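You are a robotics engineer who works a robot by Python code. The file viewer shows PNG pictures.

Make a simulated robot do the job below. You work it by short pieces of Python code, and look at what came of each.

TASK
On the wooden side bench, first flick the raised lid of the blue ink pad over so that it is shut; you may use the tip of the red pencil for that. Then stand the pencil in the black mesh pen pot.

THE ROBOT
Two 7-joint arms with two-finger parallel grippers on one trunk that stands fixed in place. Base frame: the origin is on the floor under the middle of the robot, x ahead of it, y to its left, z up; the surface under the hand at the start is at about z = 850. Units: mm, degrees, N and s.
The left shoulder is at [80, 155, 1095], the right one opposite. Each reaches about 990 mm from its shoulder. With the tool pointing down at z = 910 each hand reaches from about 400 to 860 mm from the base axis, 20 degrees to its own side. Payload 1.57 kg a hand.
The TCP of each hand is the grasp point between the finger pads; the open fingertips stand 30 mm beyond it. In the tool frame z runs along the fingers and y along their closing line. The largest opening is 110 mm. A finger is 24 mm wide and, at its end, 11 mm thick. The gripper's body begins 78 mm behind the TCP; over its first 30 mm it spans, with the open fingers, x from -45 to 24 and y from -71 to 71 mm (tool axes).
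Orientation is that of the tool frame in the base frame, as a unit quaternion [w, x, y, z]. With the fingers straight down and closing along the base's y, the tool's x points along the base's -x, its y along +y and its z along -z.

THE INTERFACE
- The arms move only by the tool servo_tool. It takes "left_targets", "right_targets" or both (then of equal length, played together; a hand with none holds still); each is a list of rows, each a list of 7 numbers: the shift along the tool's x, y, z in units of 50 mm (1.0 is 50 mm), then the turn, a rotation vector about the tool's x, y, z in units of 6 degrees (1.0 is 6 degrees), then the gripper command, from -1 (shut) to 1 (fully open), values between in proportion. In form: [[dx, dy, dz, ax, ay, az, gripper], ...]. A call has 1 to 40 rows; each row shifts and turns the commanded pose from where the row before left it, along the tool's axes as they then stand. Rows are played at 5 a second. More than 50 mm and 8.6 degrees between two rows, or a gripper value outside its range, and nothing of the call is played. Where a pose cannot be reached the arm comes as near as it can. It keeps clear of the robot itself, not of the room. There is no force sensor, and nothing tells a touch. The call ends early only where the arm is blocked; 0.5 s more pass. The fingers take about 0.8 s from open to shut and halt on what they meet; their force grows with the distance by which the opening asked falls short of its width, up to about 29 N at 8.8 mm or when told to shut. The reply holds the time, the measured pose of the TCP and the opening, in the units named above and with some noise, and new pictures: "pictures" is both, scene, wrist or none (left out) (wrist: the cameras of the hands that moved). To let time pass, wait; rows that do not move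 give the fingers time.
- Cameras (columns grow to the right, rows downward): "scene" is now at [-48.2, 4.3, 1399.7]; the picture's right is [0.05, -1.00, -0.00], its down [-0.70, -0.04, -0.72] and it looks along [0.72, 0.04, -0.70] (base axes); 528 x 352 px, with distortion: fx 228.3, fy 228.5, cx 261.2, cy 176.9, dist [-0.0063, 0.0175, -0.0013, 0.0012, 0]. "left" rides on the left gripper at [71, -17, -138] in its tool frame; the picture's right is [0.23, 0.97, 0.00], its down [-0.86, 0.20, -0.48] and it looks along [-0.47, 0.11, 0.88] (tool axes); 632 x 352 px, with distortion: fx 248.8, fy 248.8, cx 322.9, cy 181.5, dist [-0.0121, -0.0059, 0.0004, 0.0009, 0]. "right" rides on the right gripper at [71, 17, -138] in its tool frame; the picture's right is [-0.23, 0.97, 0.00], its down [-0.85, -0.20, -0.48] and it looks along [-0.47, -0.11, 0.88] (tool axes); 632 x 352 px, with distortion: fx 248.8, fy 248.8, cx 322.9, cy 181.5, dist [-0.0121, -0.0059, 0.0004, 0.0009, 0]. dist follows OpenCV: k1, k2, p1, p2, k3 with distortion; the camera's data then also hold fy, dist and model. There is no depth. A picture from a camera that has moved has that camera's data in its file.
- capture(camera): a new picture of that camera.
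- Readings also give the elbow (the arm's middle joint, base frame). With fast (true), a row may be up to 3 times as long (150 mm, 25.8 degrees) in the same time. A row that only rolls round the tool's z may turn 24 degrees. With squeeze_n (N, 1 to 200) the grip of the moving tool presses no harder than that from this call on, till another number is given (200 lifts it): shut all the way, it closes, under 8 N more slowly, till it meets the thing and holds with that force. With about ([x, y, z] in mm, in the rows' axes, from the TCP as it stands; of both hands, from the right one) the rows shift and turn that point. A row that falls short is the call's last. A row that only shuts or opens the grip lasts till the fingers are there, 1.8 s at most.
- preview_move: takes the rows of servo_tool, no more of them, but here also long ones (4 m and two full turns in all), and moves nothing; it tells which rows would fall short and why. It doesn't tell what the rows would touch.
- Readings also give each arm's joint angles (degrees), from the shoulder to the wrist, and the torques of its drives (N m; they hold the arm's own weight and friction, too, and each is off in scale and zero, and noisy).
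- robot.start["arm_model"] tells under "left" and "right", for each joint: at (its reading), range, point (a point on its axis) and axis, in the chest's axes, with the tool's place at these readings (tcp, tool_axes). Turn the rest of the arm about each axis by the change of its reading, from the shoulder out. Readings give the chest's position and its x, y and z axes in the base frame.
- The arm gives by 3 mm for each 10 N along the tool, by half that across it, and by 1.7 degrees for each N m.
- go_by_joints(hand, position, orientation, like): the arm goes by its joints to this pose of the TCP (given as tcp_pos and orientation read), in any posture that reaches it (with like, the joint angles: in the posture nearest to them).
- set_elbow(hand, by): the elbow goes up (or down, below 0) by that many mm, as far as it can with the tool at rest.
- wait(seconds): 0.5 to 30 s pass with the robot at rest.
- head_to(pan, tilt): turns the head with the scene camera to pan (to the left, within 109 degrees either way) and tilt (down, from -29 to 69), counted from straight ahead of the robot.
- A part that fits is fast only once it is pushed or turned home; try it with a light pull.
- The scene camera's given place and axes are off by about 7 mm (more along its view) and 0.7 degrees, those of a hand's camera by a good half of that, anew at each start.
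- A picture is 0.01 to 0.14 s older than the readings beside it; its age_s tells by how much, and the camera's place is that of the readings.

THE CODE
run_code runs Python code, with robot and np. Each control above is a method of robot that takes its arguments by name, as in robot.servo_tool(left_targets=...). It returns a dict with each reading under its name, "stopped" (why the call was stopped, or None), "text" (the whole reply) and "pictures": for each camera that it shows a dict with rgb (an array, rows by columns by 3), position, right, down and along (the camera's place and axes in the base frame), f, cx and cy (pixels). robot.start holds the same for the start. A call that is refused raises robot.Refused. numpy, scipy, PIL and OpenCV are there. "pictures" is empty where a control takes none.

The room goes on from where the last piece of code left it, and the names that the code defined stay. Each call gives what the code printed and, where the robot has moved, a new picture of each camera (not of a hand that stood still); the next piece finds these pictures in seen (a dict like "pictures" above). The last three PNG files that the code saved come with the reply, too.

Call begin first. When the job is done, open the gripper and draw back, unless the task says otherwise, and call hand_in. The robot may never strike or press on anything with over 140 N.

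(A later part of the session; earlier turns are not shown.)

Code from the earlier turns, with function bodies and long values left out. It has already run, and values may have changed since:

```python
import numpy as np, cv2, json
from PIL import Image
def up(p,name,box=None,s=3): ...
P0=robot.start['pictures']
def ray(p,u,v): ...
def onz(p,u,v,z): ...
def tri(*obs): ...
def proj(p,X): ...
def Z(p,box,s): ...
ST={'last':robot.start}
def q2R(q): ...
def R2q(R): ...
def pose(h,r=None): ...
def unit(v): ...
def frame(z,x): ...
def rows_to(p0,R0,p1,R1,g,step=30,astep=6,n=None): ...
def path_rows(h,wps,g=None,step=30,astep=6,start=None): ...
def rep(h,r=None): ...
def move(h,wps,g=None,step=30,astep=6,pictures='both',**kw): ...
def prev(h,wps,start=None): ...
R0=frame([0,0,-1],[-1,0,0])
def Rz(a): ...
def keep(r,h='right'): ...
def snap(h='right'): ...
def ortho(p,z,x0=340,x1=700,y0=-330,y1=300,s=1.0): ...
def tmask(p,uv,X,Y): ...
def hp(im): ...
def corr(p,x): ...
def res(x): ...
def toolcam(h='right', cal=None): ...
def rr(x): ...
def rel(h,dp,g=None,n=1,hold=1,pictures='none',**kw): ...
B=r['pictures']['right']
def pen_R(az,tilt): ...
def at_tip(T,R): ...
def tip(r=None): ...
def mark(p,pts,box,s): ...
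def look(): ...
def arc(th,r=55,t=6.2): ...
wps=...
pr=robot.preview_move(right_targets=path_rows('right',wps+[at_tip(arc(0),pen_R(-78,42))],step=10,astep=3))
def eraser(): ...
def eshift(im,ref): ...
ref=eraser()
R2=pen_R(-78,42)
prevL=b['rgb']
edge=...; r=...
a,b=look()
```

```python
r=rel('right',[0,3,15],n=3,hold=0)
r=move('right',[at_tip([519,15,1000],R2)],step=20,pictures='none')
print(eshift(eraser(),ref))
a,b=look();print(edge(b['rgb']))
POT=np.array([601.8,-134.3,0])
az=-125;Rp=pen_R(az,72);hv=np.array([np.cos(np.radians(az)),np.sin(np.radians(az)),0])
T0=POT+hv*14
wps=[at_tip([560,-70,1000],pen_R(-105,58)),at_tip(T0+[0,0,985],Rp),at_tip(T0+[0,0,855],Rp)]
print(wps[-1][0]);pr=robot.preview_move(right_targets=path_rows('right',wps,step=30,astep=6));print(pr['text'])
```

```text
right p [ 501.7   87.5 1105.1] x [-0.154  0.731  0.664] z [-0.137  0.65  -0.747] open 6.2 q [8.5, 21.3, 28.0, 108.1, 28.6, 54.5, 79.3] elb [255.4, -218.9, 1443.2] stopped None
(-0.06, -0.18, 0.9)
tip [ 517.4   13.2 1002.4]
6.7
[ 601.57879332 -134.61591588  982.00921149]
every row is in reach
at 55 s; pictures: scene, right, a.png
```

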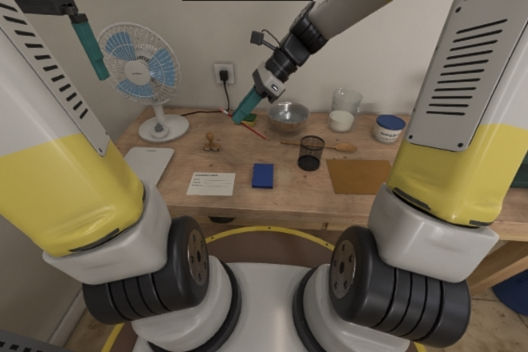

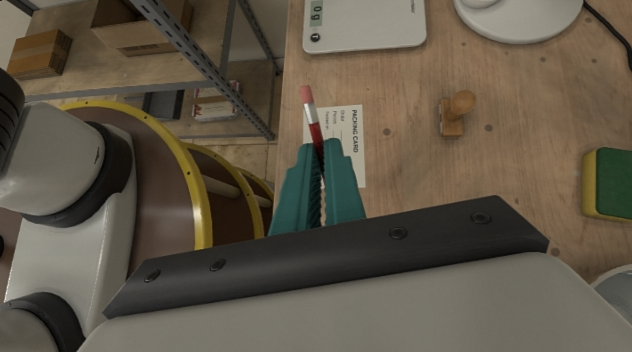

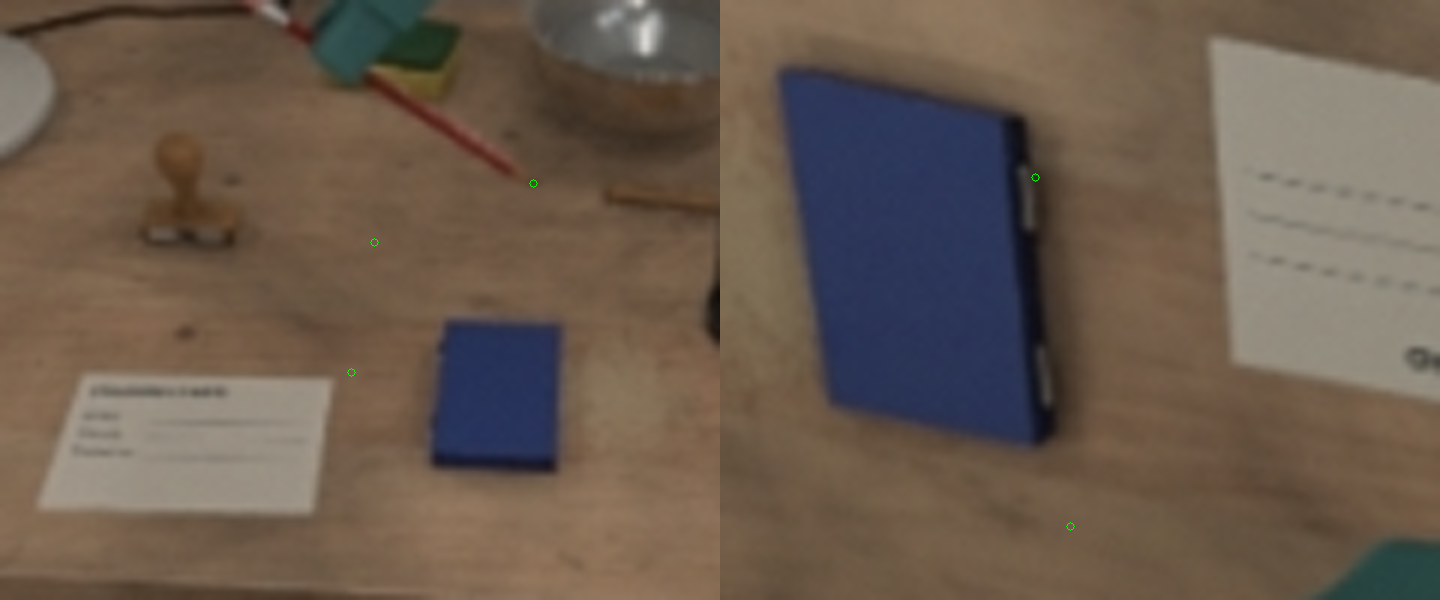

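```python
r=move('right',wps[:2],step=20,astep=4,pictures='none')
ST['last']=robot.wait(seconds=0.5);rep('right')
print(eshift(eraser(),ref))
def look2():
    a=robot.capture(camera='scene')['pictures']['scene'];b=robot.capture(camera='left')['pictures']['left']
    T=tip();print('tip',T.round(1))
    ring=[POT+[39*np.cos(t),39*np.sin(t),945] for t in np.linspace(0,6.28,9)]
    Image.fromarray(np.hstack([mark(a,[T]+ring,(250,70,370,190),6),mark(b,[T]+ring,(0,60,120,180),6)])).save('a.png')
    return a,b
a,b=look2()
```

```text
right p [ 600.9 -133.3 1110.5] x [0.178 0.249 0.952] z [ 0.546  0.78  -0.306] open 6.2 q [44.3, 20.5, 27.1, 121.7, 80.1, 52.5, 40.2] elb [214.9, -313.0, 1428.0] stopped None
right p [ 600.8 -133.2 1110.5] x [0.178 0.249 0.952] z [ 0.546  0.78  -0.306] open 6.2 q [44.3, 20.5, 27.1, 121.7, 80.1, 52.5, 40.2] elb [214.9, -313.0, 1428.0] stopped None
(0.19, -0.44, 0.94)
tip [ 592.9 -143.7  983.4]
at 60 s; pictures: scene, right, a.png
```

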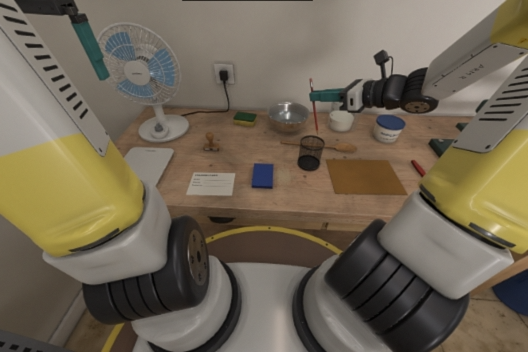

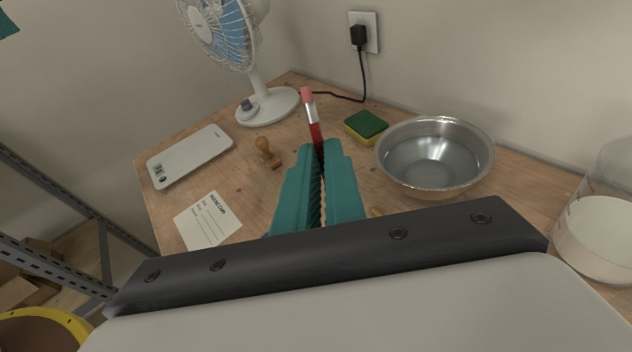

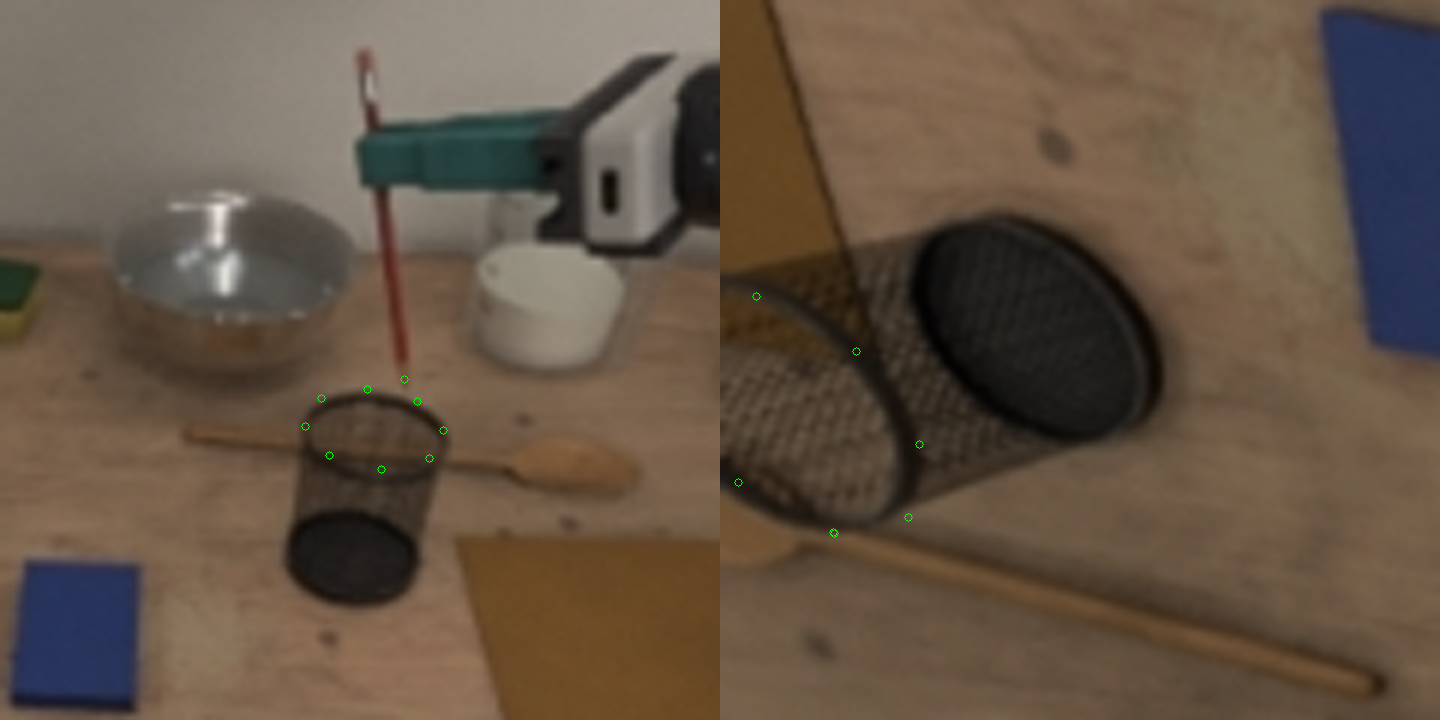

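```python
t=np.radians(20);RL=frame([np.sin(t),0,-np.cos(t)],[-1,0,0])
wl=[([450,200,1100],R0),([440,70,1000],RL),([430,55,935],RL)]
pr=robot.preview_move(left_targets=path_rows('left',wl));print(pr['text'])
if 'every row is in reach' in pr['text']:
    r=move('left',wl,step=25,pictures='none');ST['last']=robot.wait(seconds=0.5)
    ims=[robot.capture(camera='left')['pictures']['left'] for i in range(4)]
    pl=dict(ims[0]);pl['rgb']=np.mean([i['rgb'] for i in ims],0).astype(np.uint8)
    u=proj(pl,[[464,30,857]])[0].astype(int);print(u)
    g=(255*(pl['rgb']/255.)**0.6).astype(np.uint8)
    up(g,'a.png',(max(0,u[0]-80),max(0,u[1]-40),u[0]+80,u[1]+75),8)
```

```text
every row is in reach
left p [434.1  54.3 935.2] x [-0.938 -0.002 -0.347] z [ 0.347  0.    -0.938] open 110.1 q [-26.3, 15.1, -4.5, 146.1, -79.6, 14.6, 97.8] elb [204.6, 154.4, 1468.3] stopped None
[295 132]
at 65 s; pictures: scene, left, a.png
```

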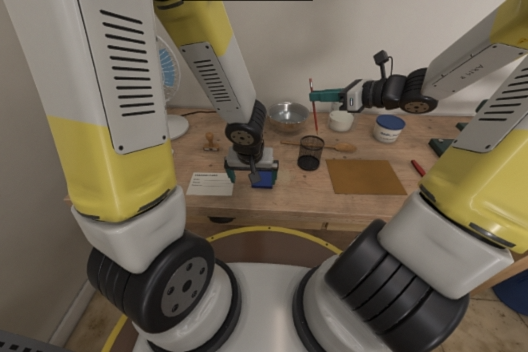

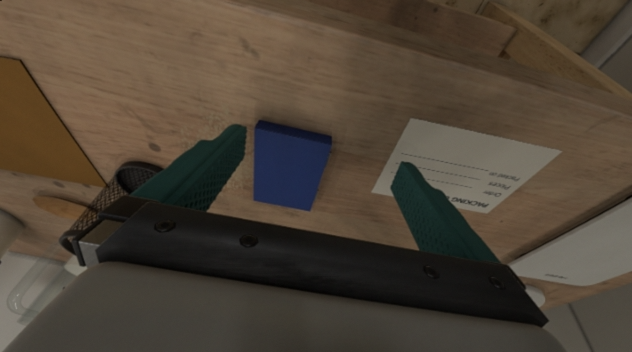

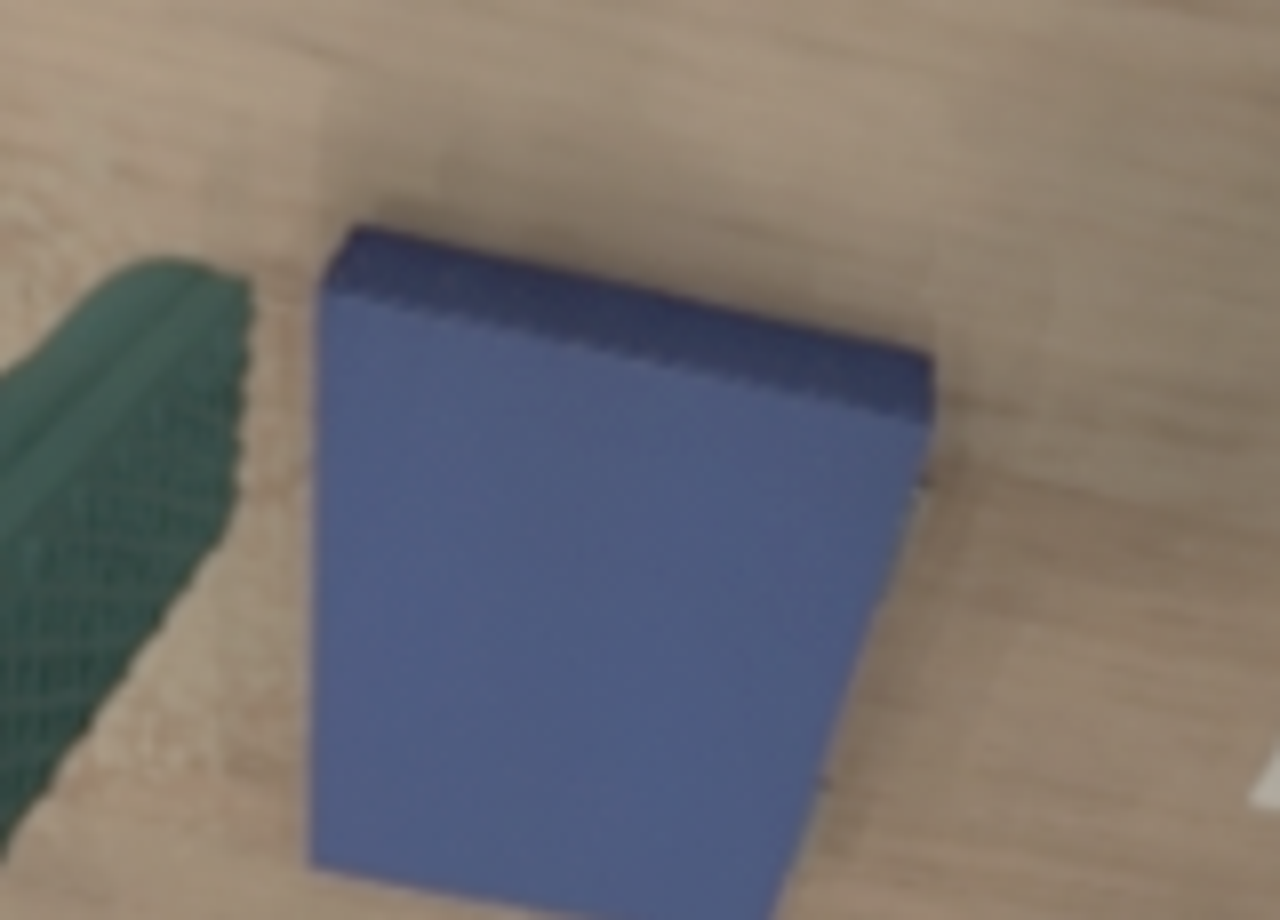

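```python
r=move('left',[([450,80,1020],RL),([590,110,1130],R0)],step=25,pictures='none')
r=move('right',[at_tip(T0+[3,4,950],Rp),at_tip(T0+[2,3,920],Rp)],step=10,pictures='none')
ST['last']=robot.wait(seconds=0.5)
def look2():
    a=robot.capture(camera='scene')['pictures']['scene'];b=robot.capture(camera='left')['pictures']['left']
    T=tip();print('tip',T.round(1))
    b['rgb']=(255*(b['rgb']/255.)**0.65).astype(np.uint8)
    Image.fromarray(np.hstack([mark(a,[T],(250,70,370,190),6),mark(b,[T],(20,0,200,180),4)])).save('a.png')
    return a,b
a,b=look2()
```

```text
left p [ 587.9  113.3 1129.9] x [-1.     0.004  0.002] z [-0.002 -0.006 -1.   ] open 110.1 q [-5.4, 20.4, 5.3, 90.0, -11.2, 71.5, 14.0] elb [250.5, 192.0, 1447.3] stopped None
right p [ 605.3 -132.7 1046.5] x [0.178 0.251 0.951] z [ 0.546  0.779 -0.308] open 6.2 q [43.7, 28.7, 26.0, 122.9, 83.5, 49.6, 29.3] elb [247.3, -342.0, 1393.5] stopped None
tip [ 597.8 -143.7  919.8]
at 71 s; pictures: scene, right, left, a.png
```

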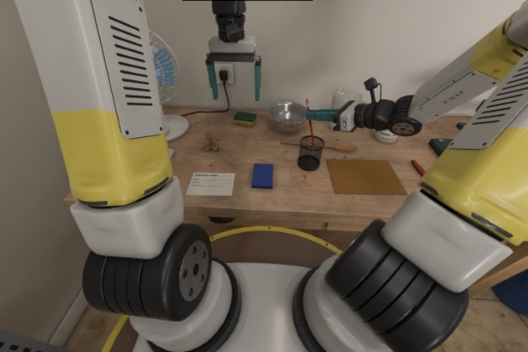

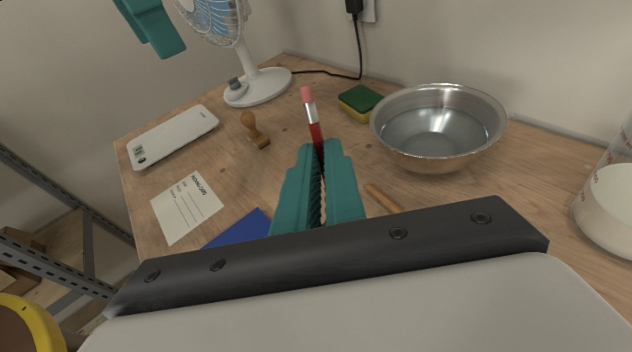

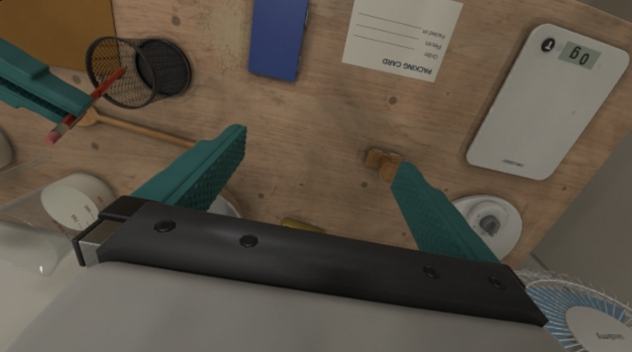

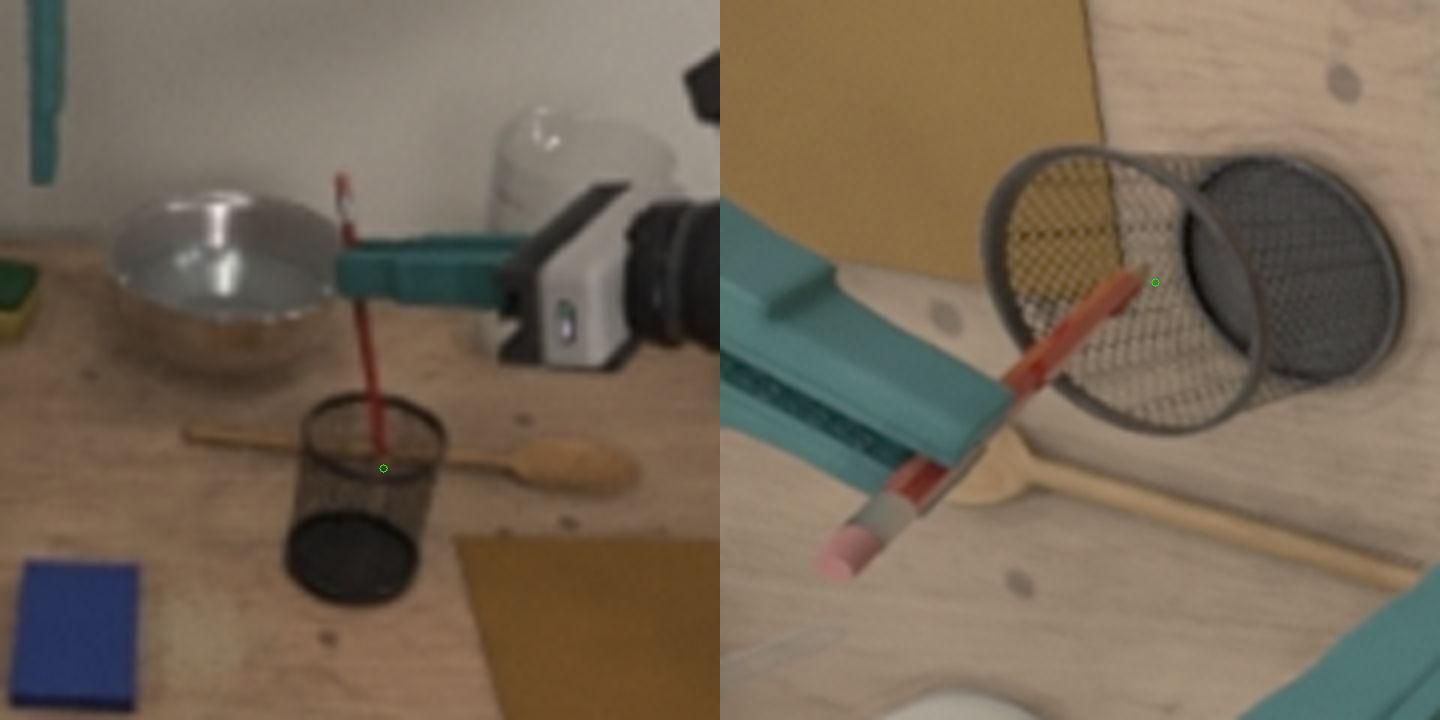

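```python
r=move('right',[at_tip(T0+[0,0,864],Rp)],step=7,pictures='none')
ST['last']=r=robot.wait(seconds=0.5);ref2=eraser();base=np.array(r['right_joint torques']);print(tip().round(1),base)
for i in range(8):
    r=rel('right',[0,0,-1.3],hold=2)
    e=eshift(eraser(),ref2);t=np.array(r['right_joint torques']);T=tip()
    print(T.round(1),e,(t-base).round(2))
    if abs(e[1])>0.25 or abs(t[5]-base[5])>0.3 or abs(t[3]-base[3])>0.8 or T[2]<854.5: break
a,b=look2()
```

```text
right p [ 599.  -133.3  990.5] x [0.176 0.252 0.952] z [ 0.545  0.78  -0.307] open 6.2 q [44.9, 36.5, 25.5, 123.6, 85.7, 48.0, 19.7] elb [278.3, -370.6, 1358.6] stopped None
[ 591.4 -144.2  863.7] [ -2.59 -21.13   4.16  -3.77   0.49   1.18   0.24]
[ 590.4 -145.5  863.6] (0.01, 0.0, 1.0) [-0.27 -0.18 -0.14 -0.22  0.02 -0.03  0.01]
[ 591.9 -144.7  861.9] (0.01, -0.0, 1.0) [-0.15 -0.18 -0.15 -0.12  0.04  0.01  0.02]
[ 592.3 -145.5  860.6] (0.01, 0.03, 1.0) [-0.32 -0.07 -0.07  0.42  0.02 -0.03  0.02]
[ 592.3 -144.6  859.2] (0.02, 0.01, 1.0) [-0.14  0.    0.01 -0.05  0.03 -0.02 -0.01]
[ 592.5 -144.4  857. ] (-0.0, 0.01, 1.0) [ 0.02  0.23 -0.17 -0.09 -0.06  0.05 -0.01]
[ 591.6 -144.   856. ] (0.02, 0.01, 1.0) [-0.17 -0.72 -0.11  0.27  0.02  0.01 -0.02]
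[ 591.5 -145.   857. ] (-0.0, -0.01, 1.0) [-0.13 -0.04 -0.06  0.02  0.   -0.03 -0.01]
[ 591.5 -145.   854.2] (0.01, -0.01, 1.0) [-0.18 -0.59  0.03  0.12  0.    0.01 -0.02]
tip [ 591.5 -145.   854.2]
at 79 s; pictures: scene, right, a.png
```

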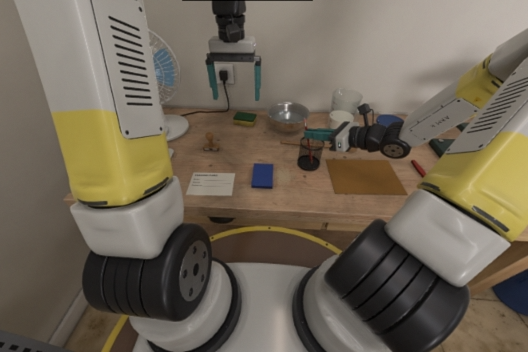

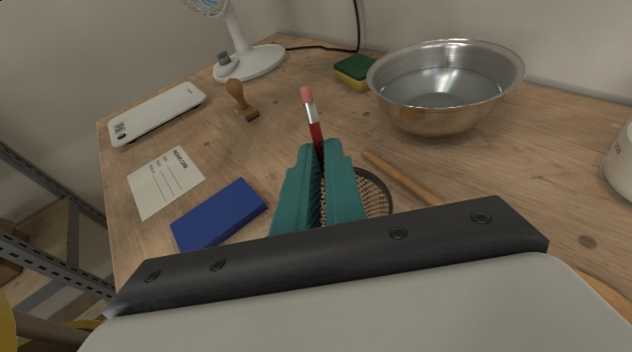

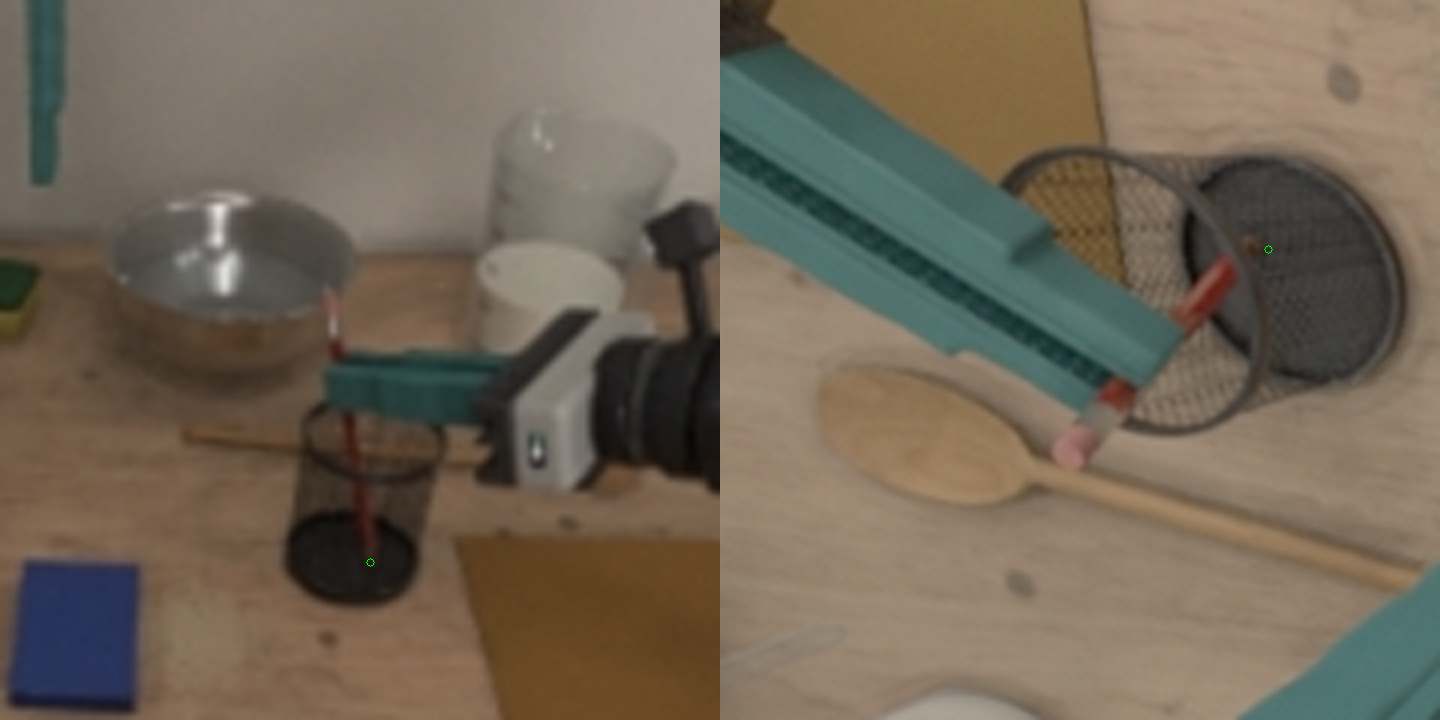

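```python
r=rel('right',[0,0,-1.2],hold=2);print(tip().round(1),eshift(eraser(),ref2),(np.array(r['right_joint torques'])-base).round(2))
r=rel('right',[0,0,0],g=-0.78,hold=5);print(r['right_opening'])
r=rel('right',[0,0,0],g=-0.3,hold=5);print(r['right_opening'])
ST['last']=robot.wait(seconds=1.0)
a,b=look2()
```

```text
[ 591.9 -143.9  852. ] (0.0, 0.02, 1.0) [-0.34 -0.73  0.03  0.15  0.   -0.02  0.  ]
12.0
38.1
tip [ 591.5 -144.1  852. ]
at 84 s; pictures: scene, right, a.png
```

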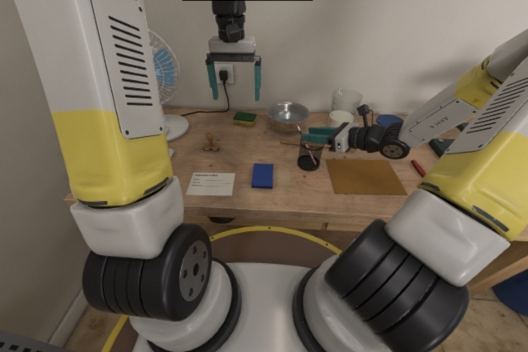

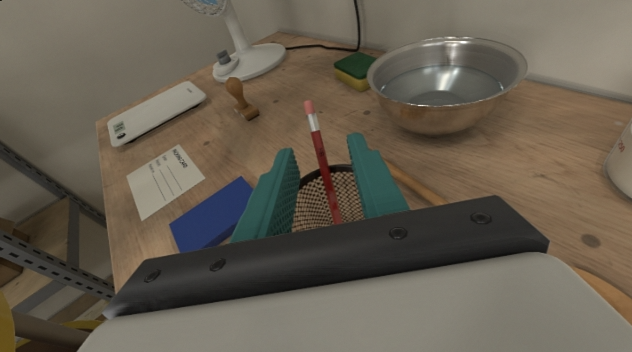

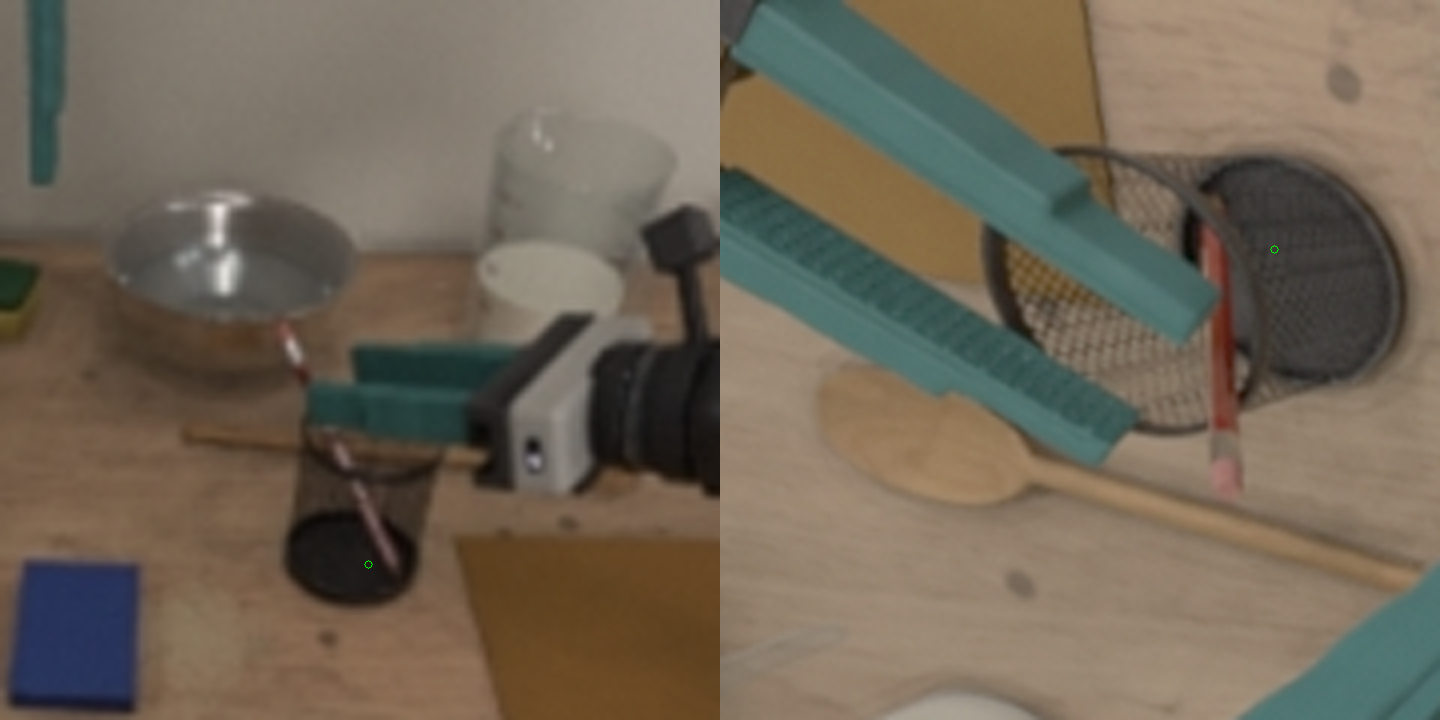

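```python
p_,R_=pose('right')
r=move('right',[(p_-R_[:,2]*50+[0,0,15],R_),(p_-R_[:,2]*85+[0,0,90],R_)],step=15,pictures='none')
r=move('right',[([520,-240,1180],pen_R(-135,50))],g=1.0,step=25,pictures='none')
r=move('left',[([580,150,1220],R0)],step=25,pictures='none')
ST['last']=robot.wait(seconds=3.0)
a=robot.capture(camera='scene')['pictures']['scene'];b=robot.capture(camera='left')['pictures']['left']
up(np.vstack([P0['scene']['rgb'][85:230,160:440],a['rgb'][85:230,160:440]]),'a.png',None,4)
up(b,'b.png',(60,0,400,170),4)
```

```text
right p [ 553.5 -199.4 1095.9] x [0.181 0.255 0.95 ] z [ 0.546  0.778 -0.312] open 38.1 q [51.8, 18.5, 22.0, 123.9, 73.0, 61.3, 38.4] elb [189.4, -324.7, 1436.7] stopped None
right p [ 519.5 -240.7 1181.8] x [0.453 0.456 0.766] z [ 0.544  0.539 -0.643] open 110.0 q [49.5, -2.7, 19.1, 118.7, 51.3, 57.3, 75.1] elb [100.0, -220.1, 1483.8] stopped None
left p [ 578.7  148.  1221.8] x [-1.     0.002  0.002] z [-0.002  0.004 -1.   ] open 110.1 q [-4.1, 16.8, 4.7, 79.5, -10.7, 85.2, 9.5] elb [227.2, 199.9, 1453.4] stopped None
at 92 s; pictures: scene, right, left, a.png, b.png
```

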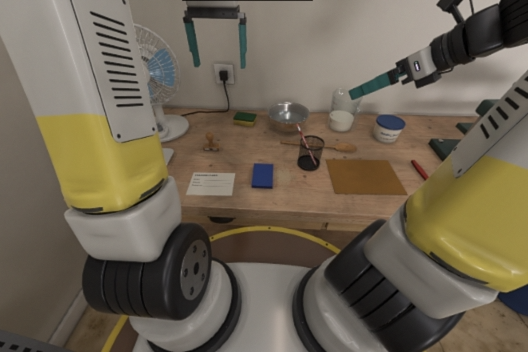

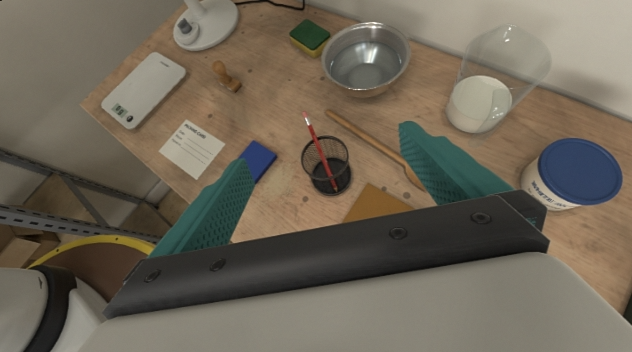

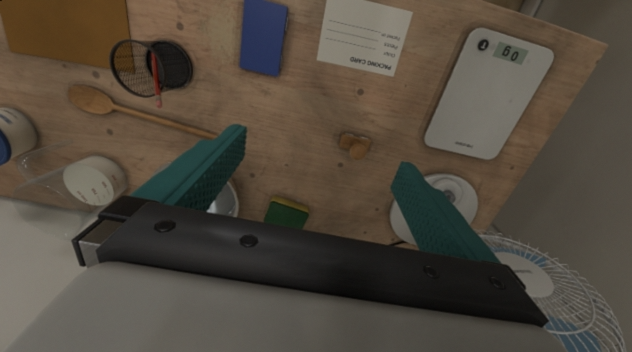

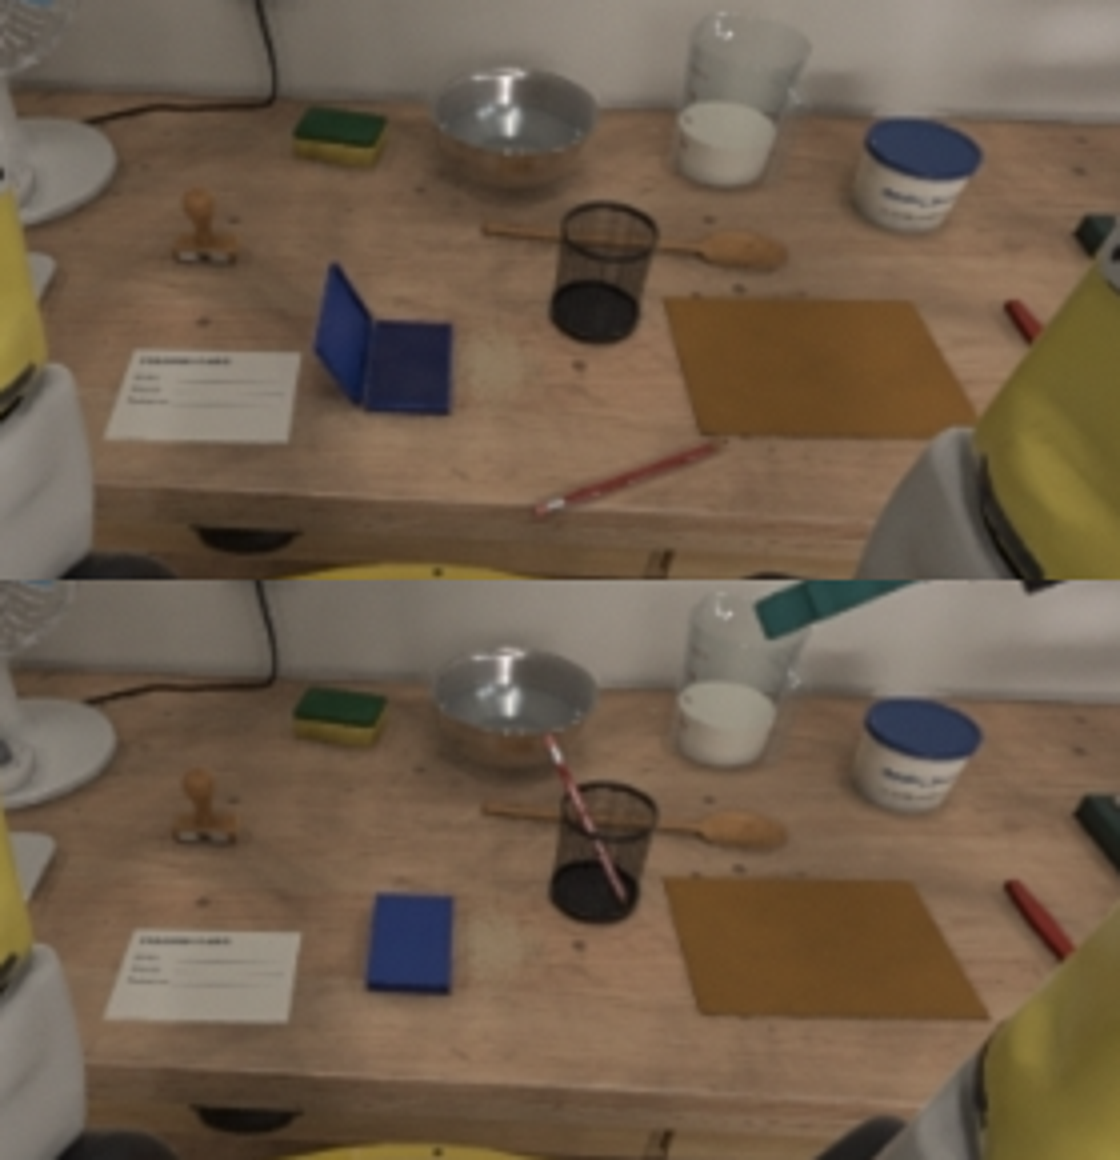

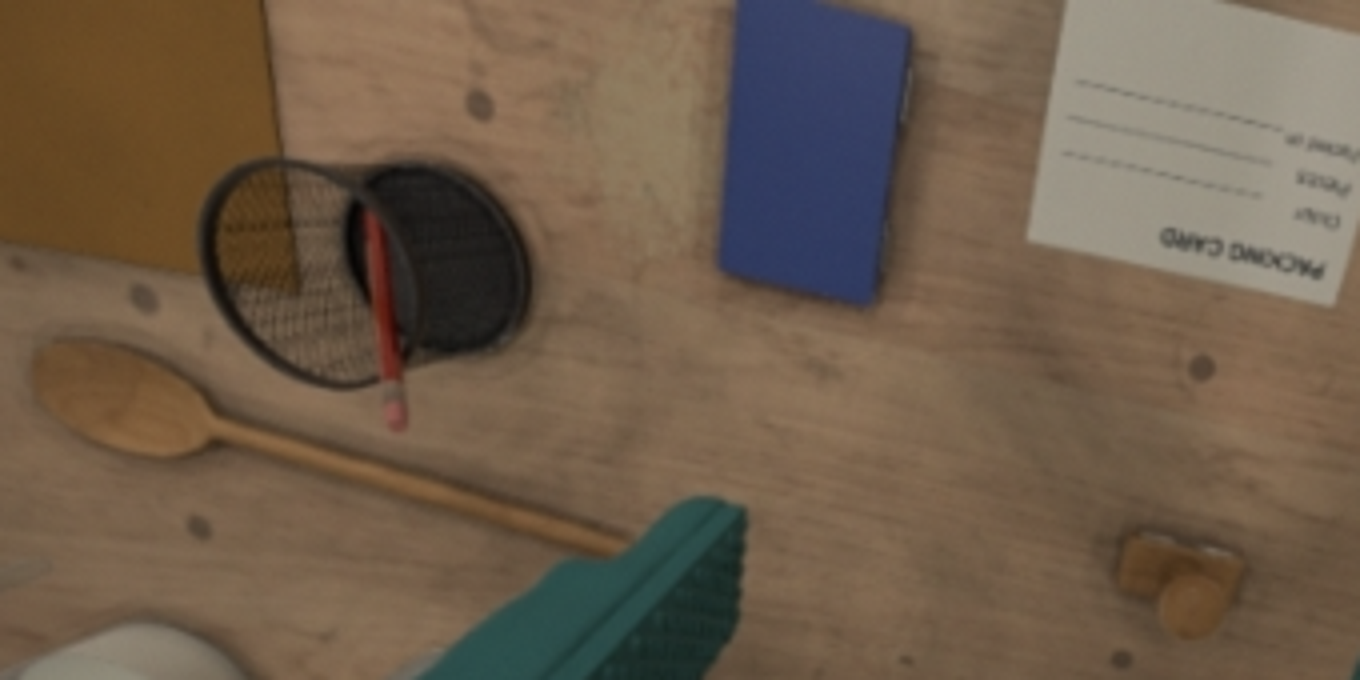

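Request:
hand_in()

```text
Handed in.
```

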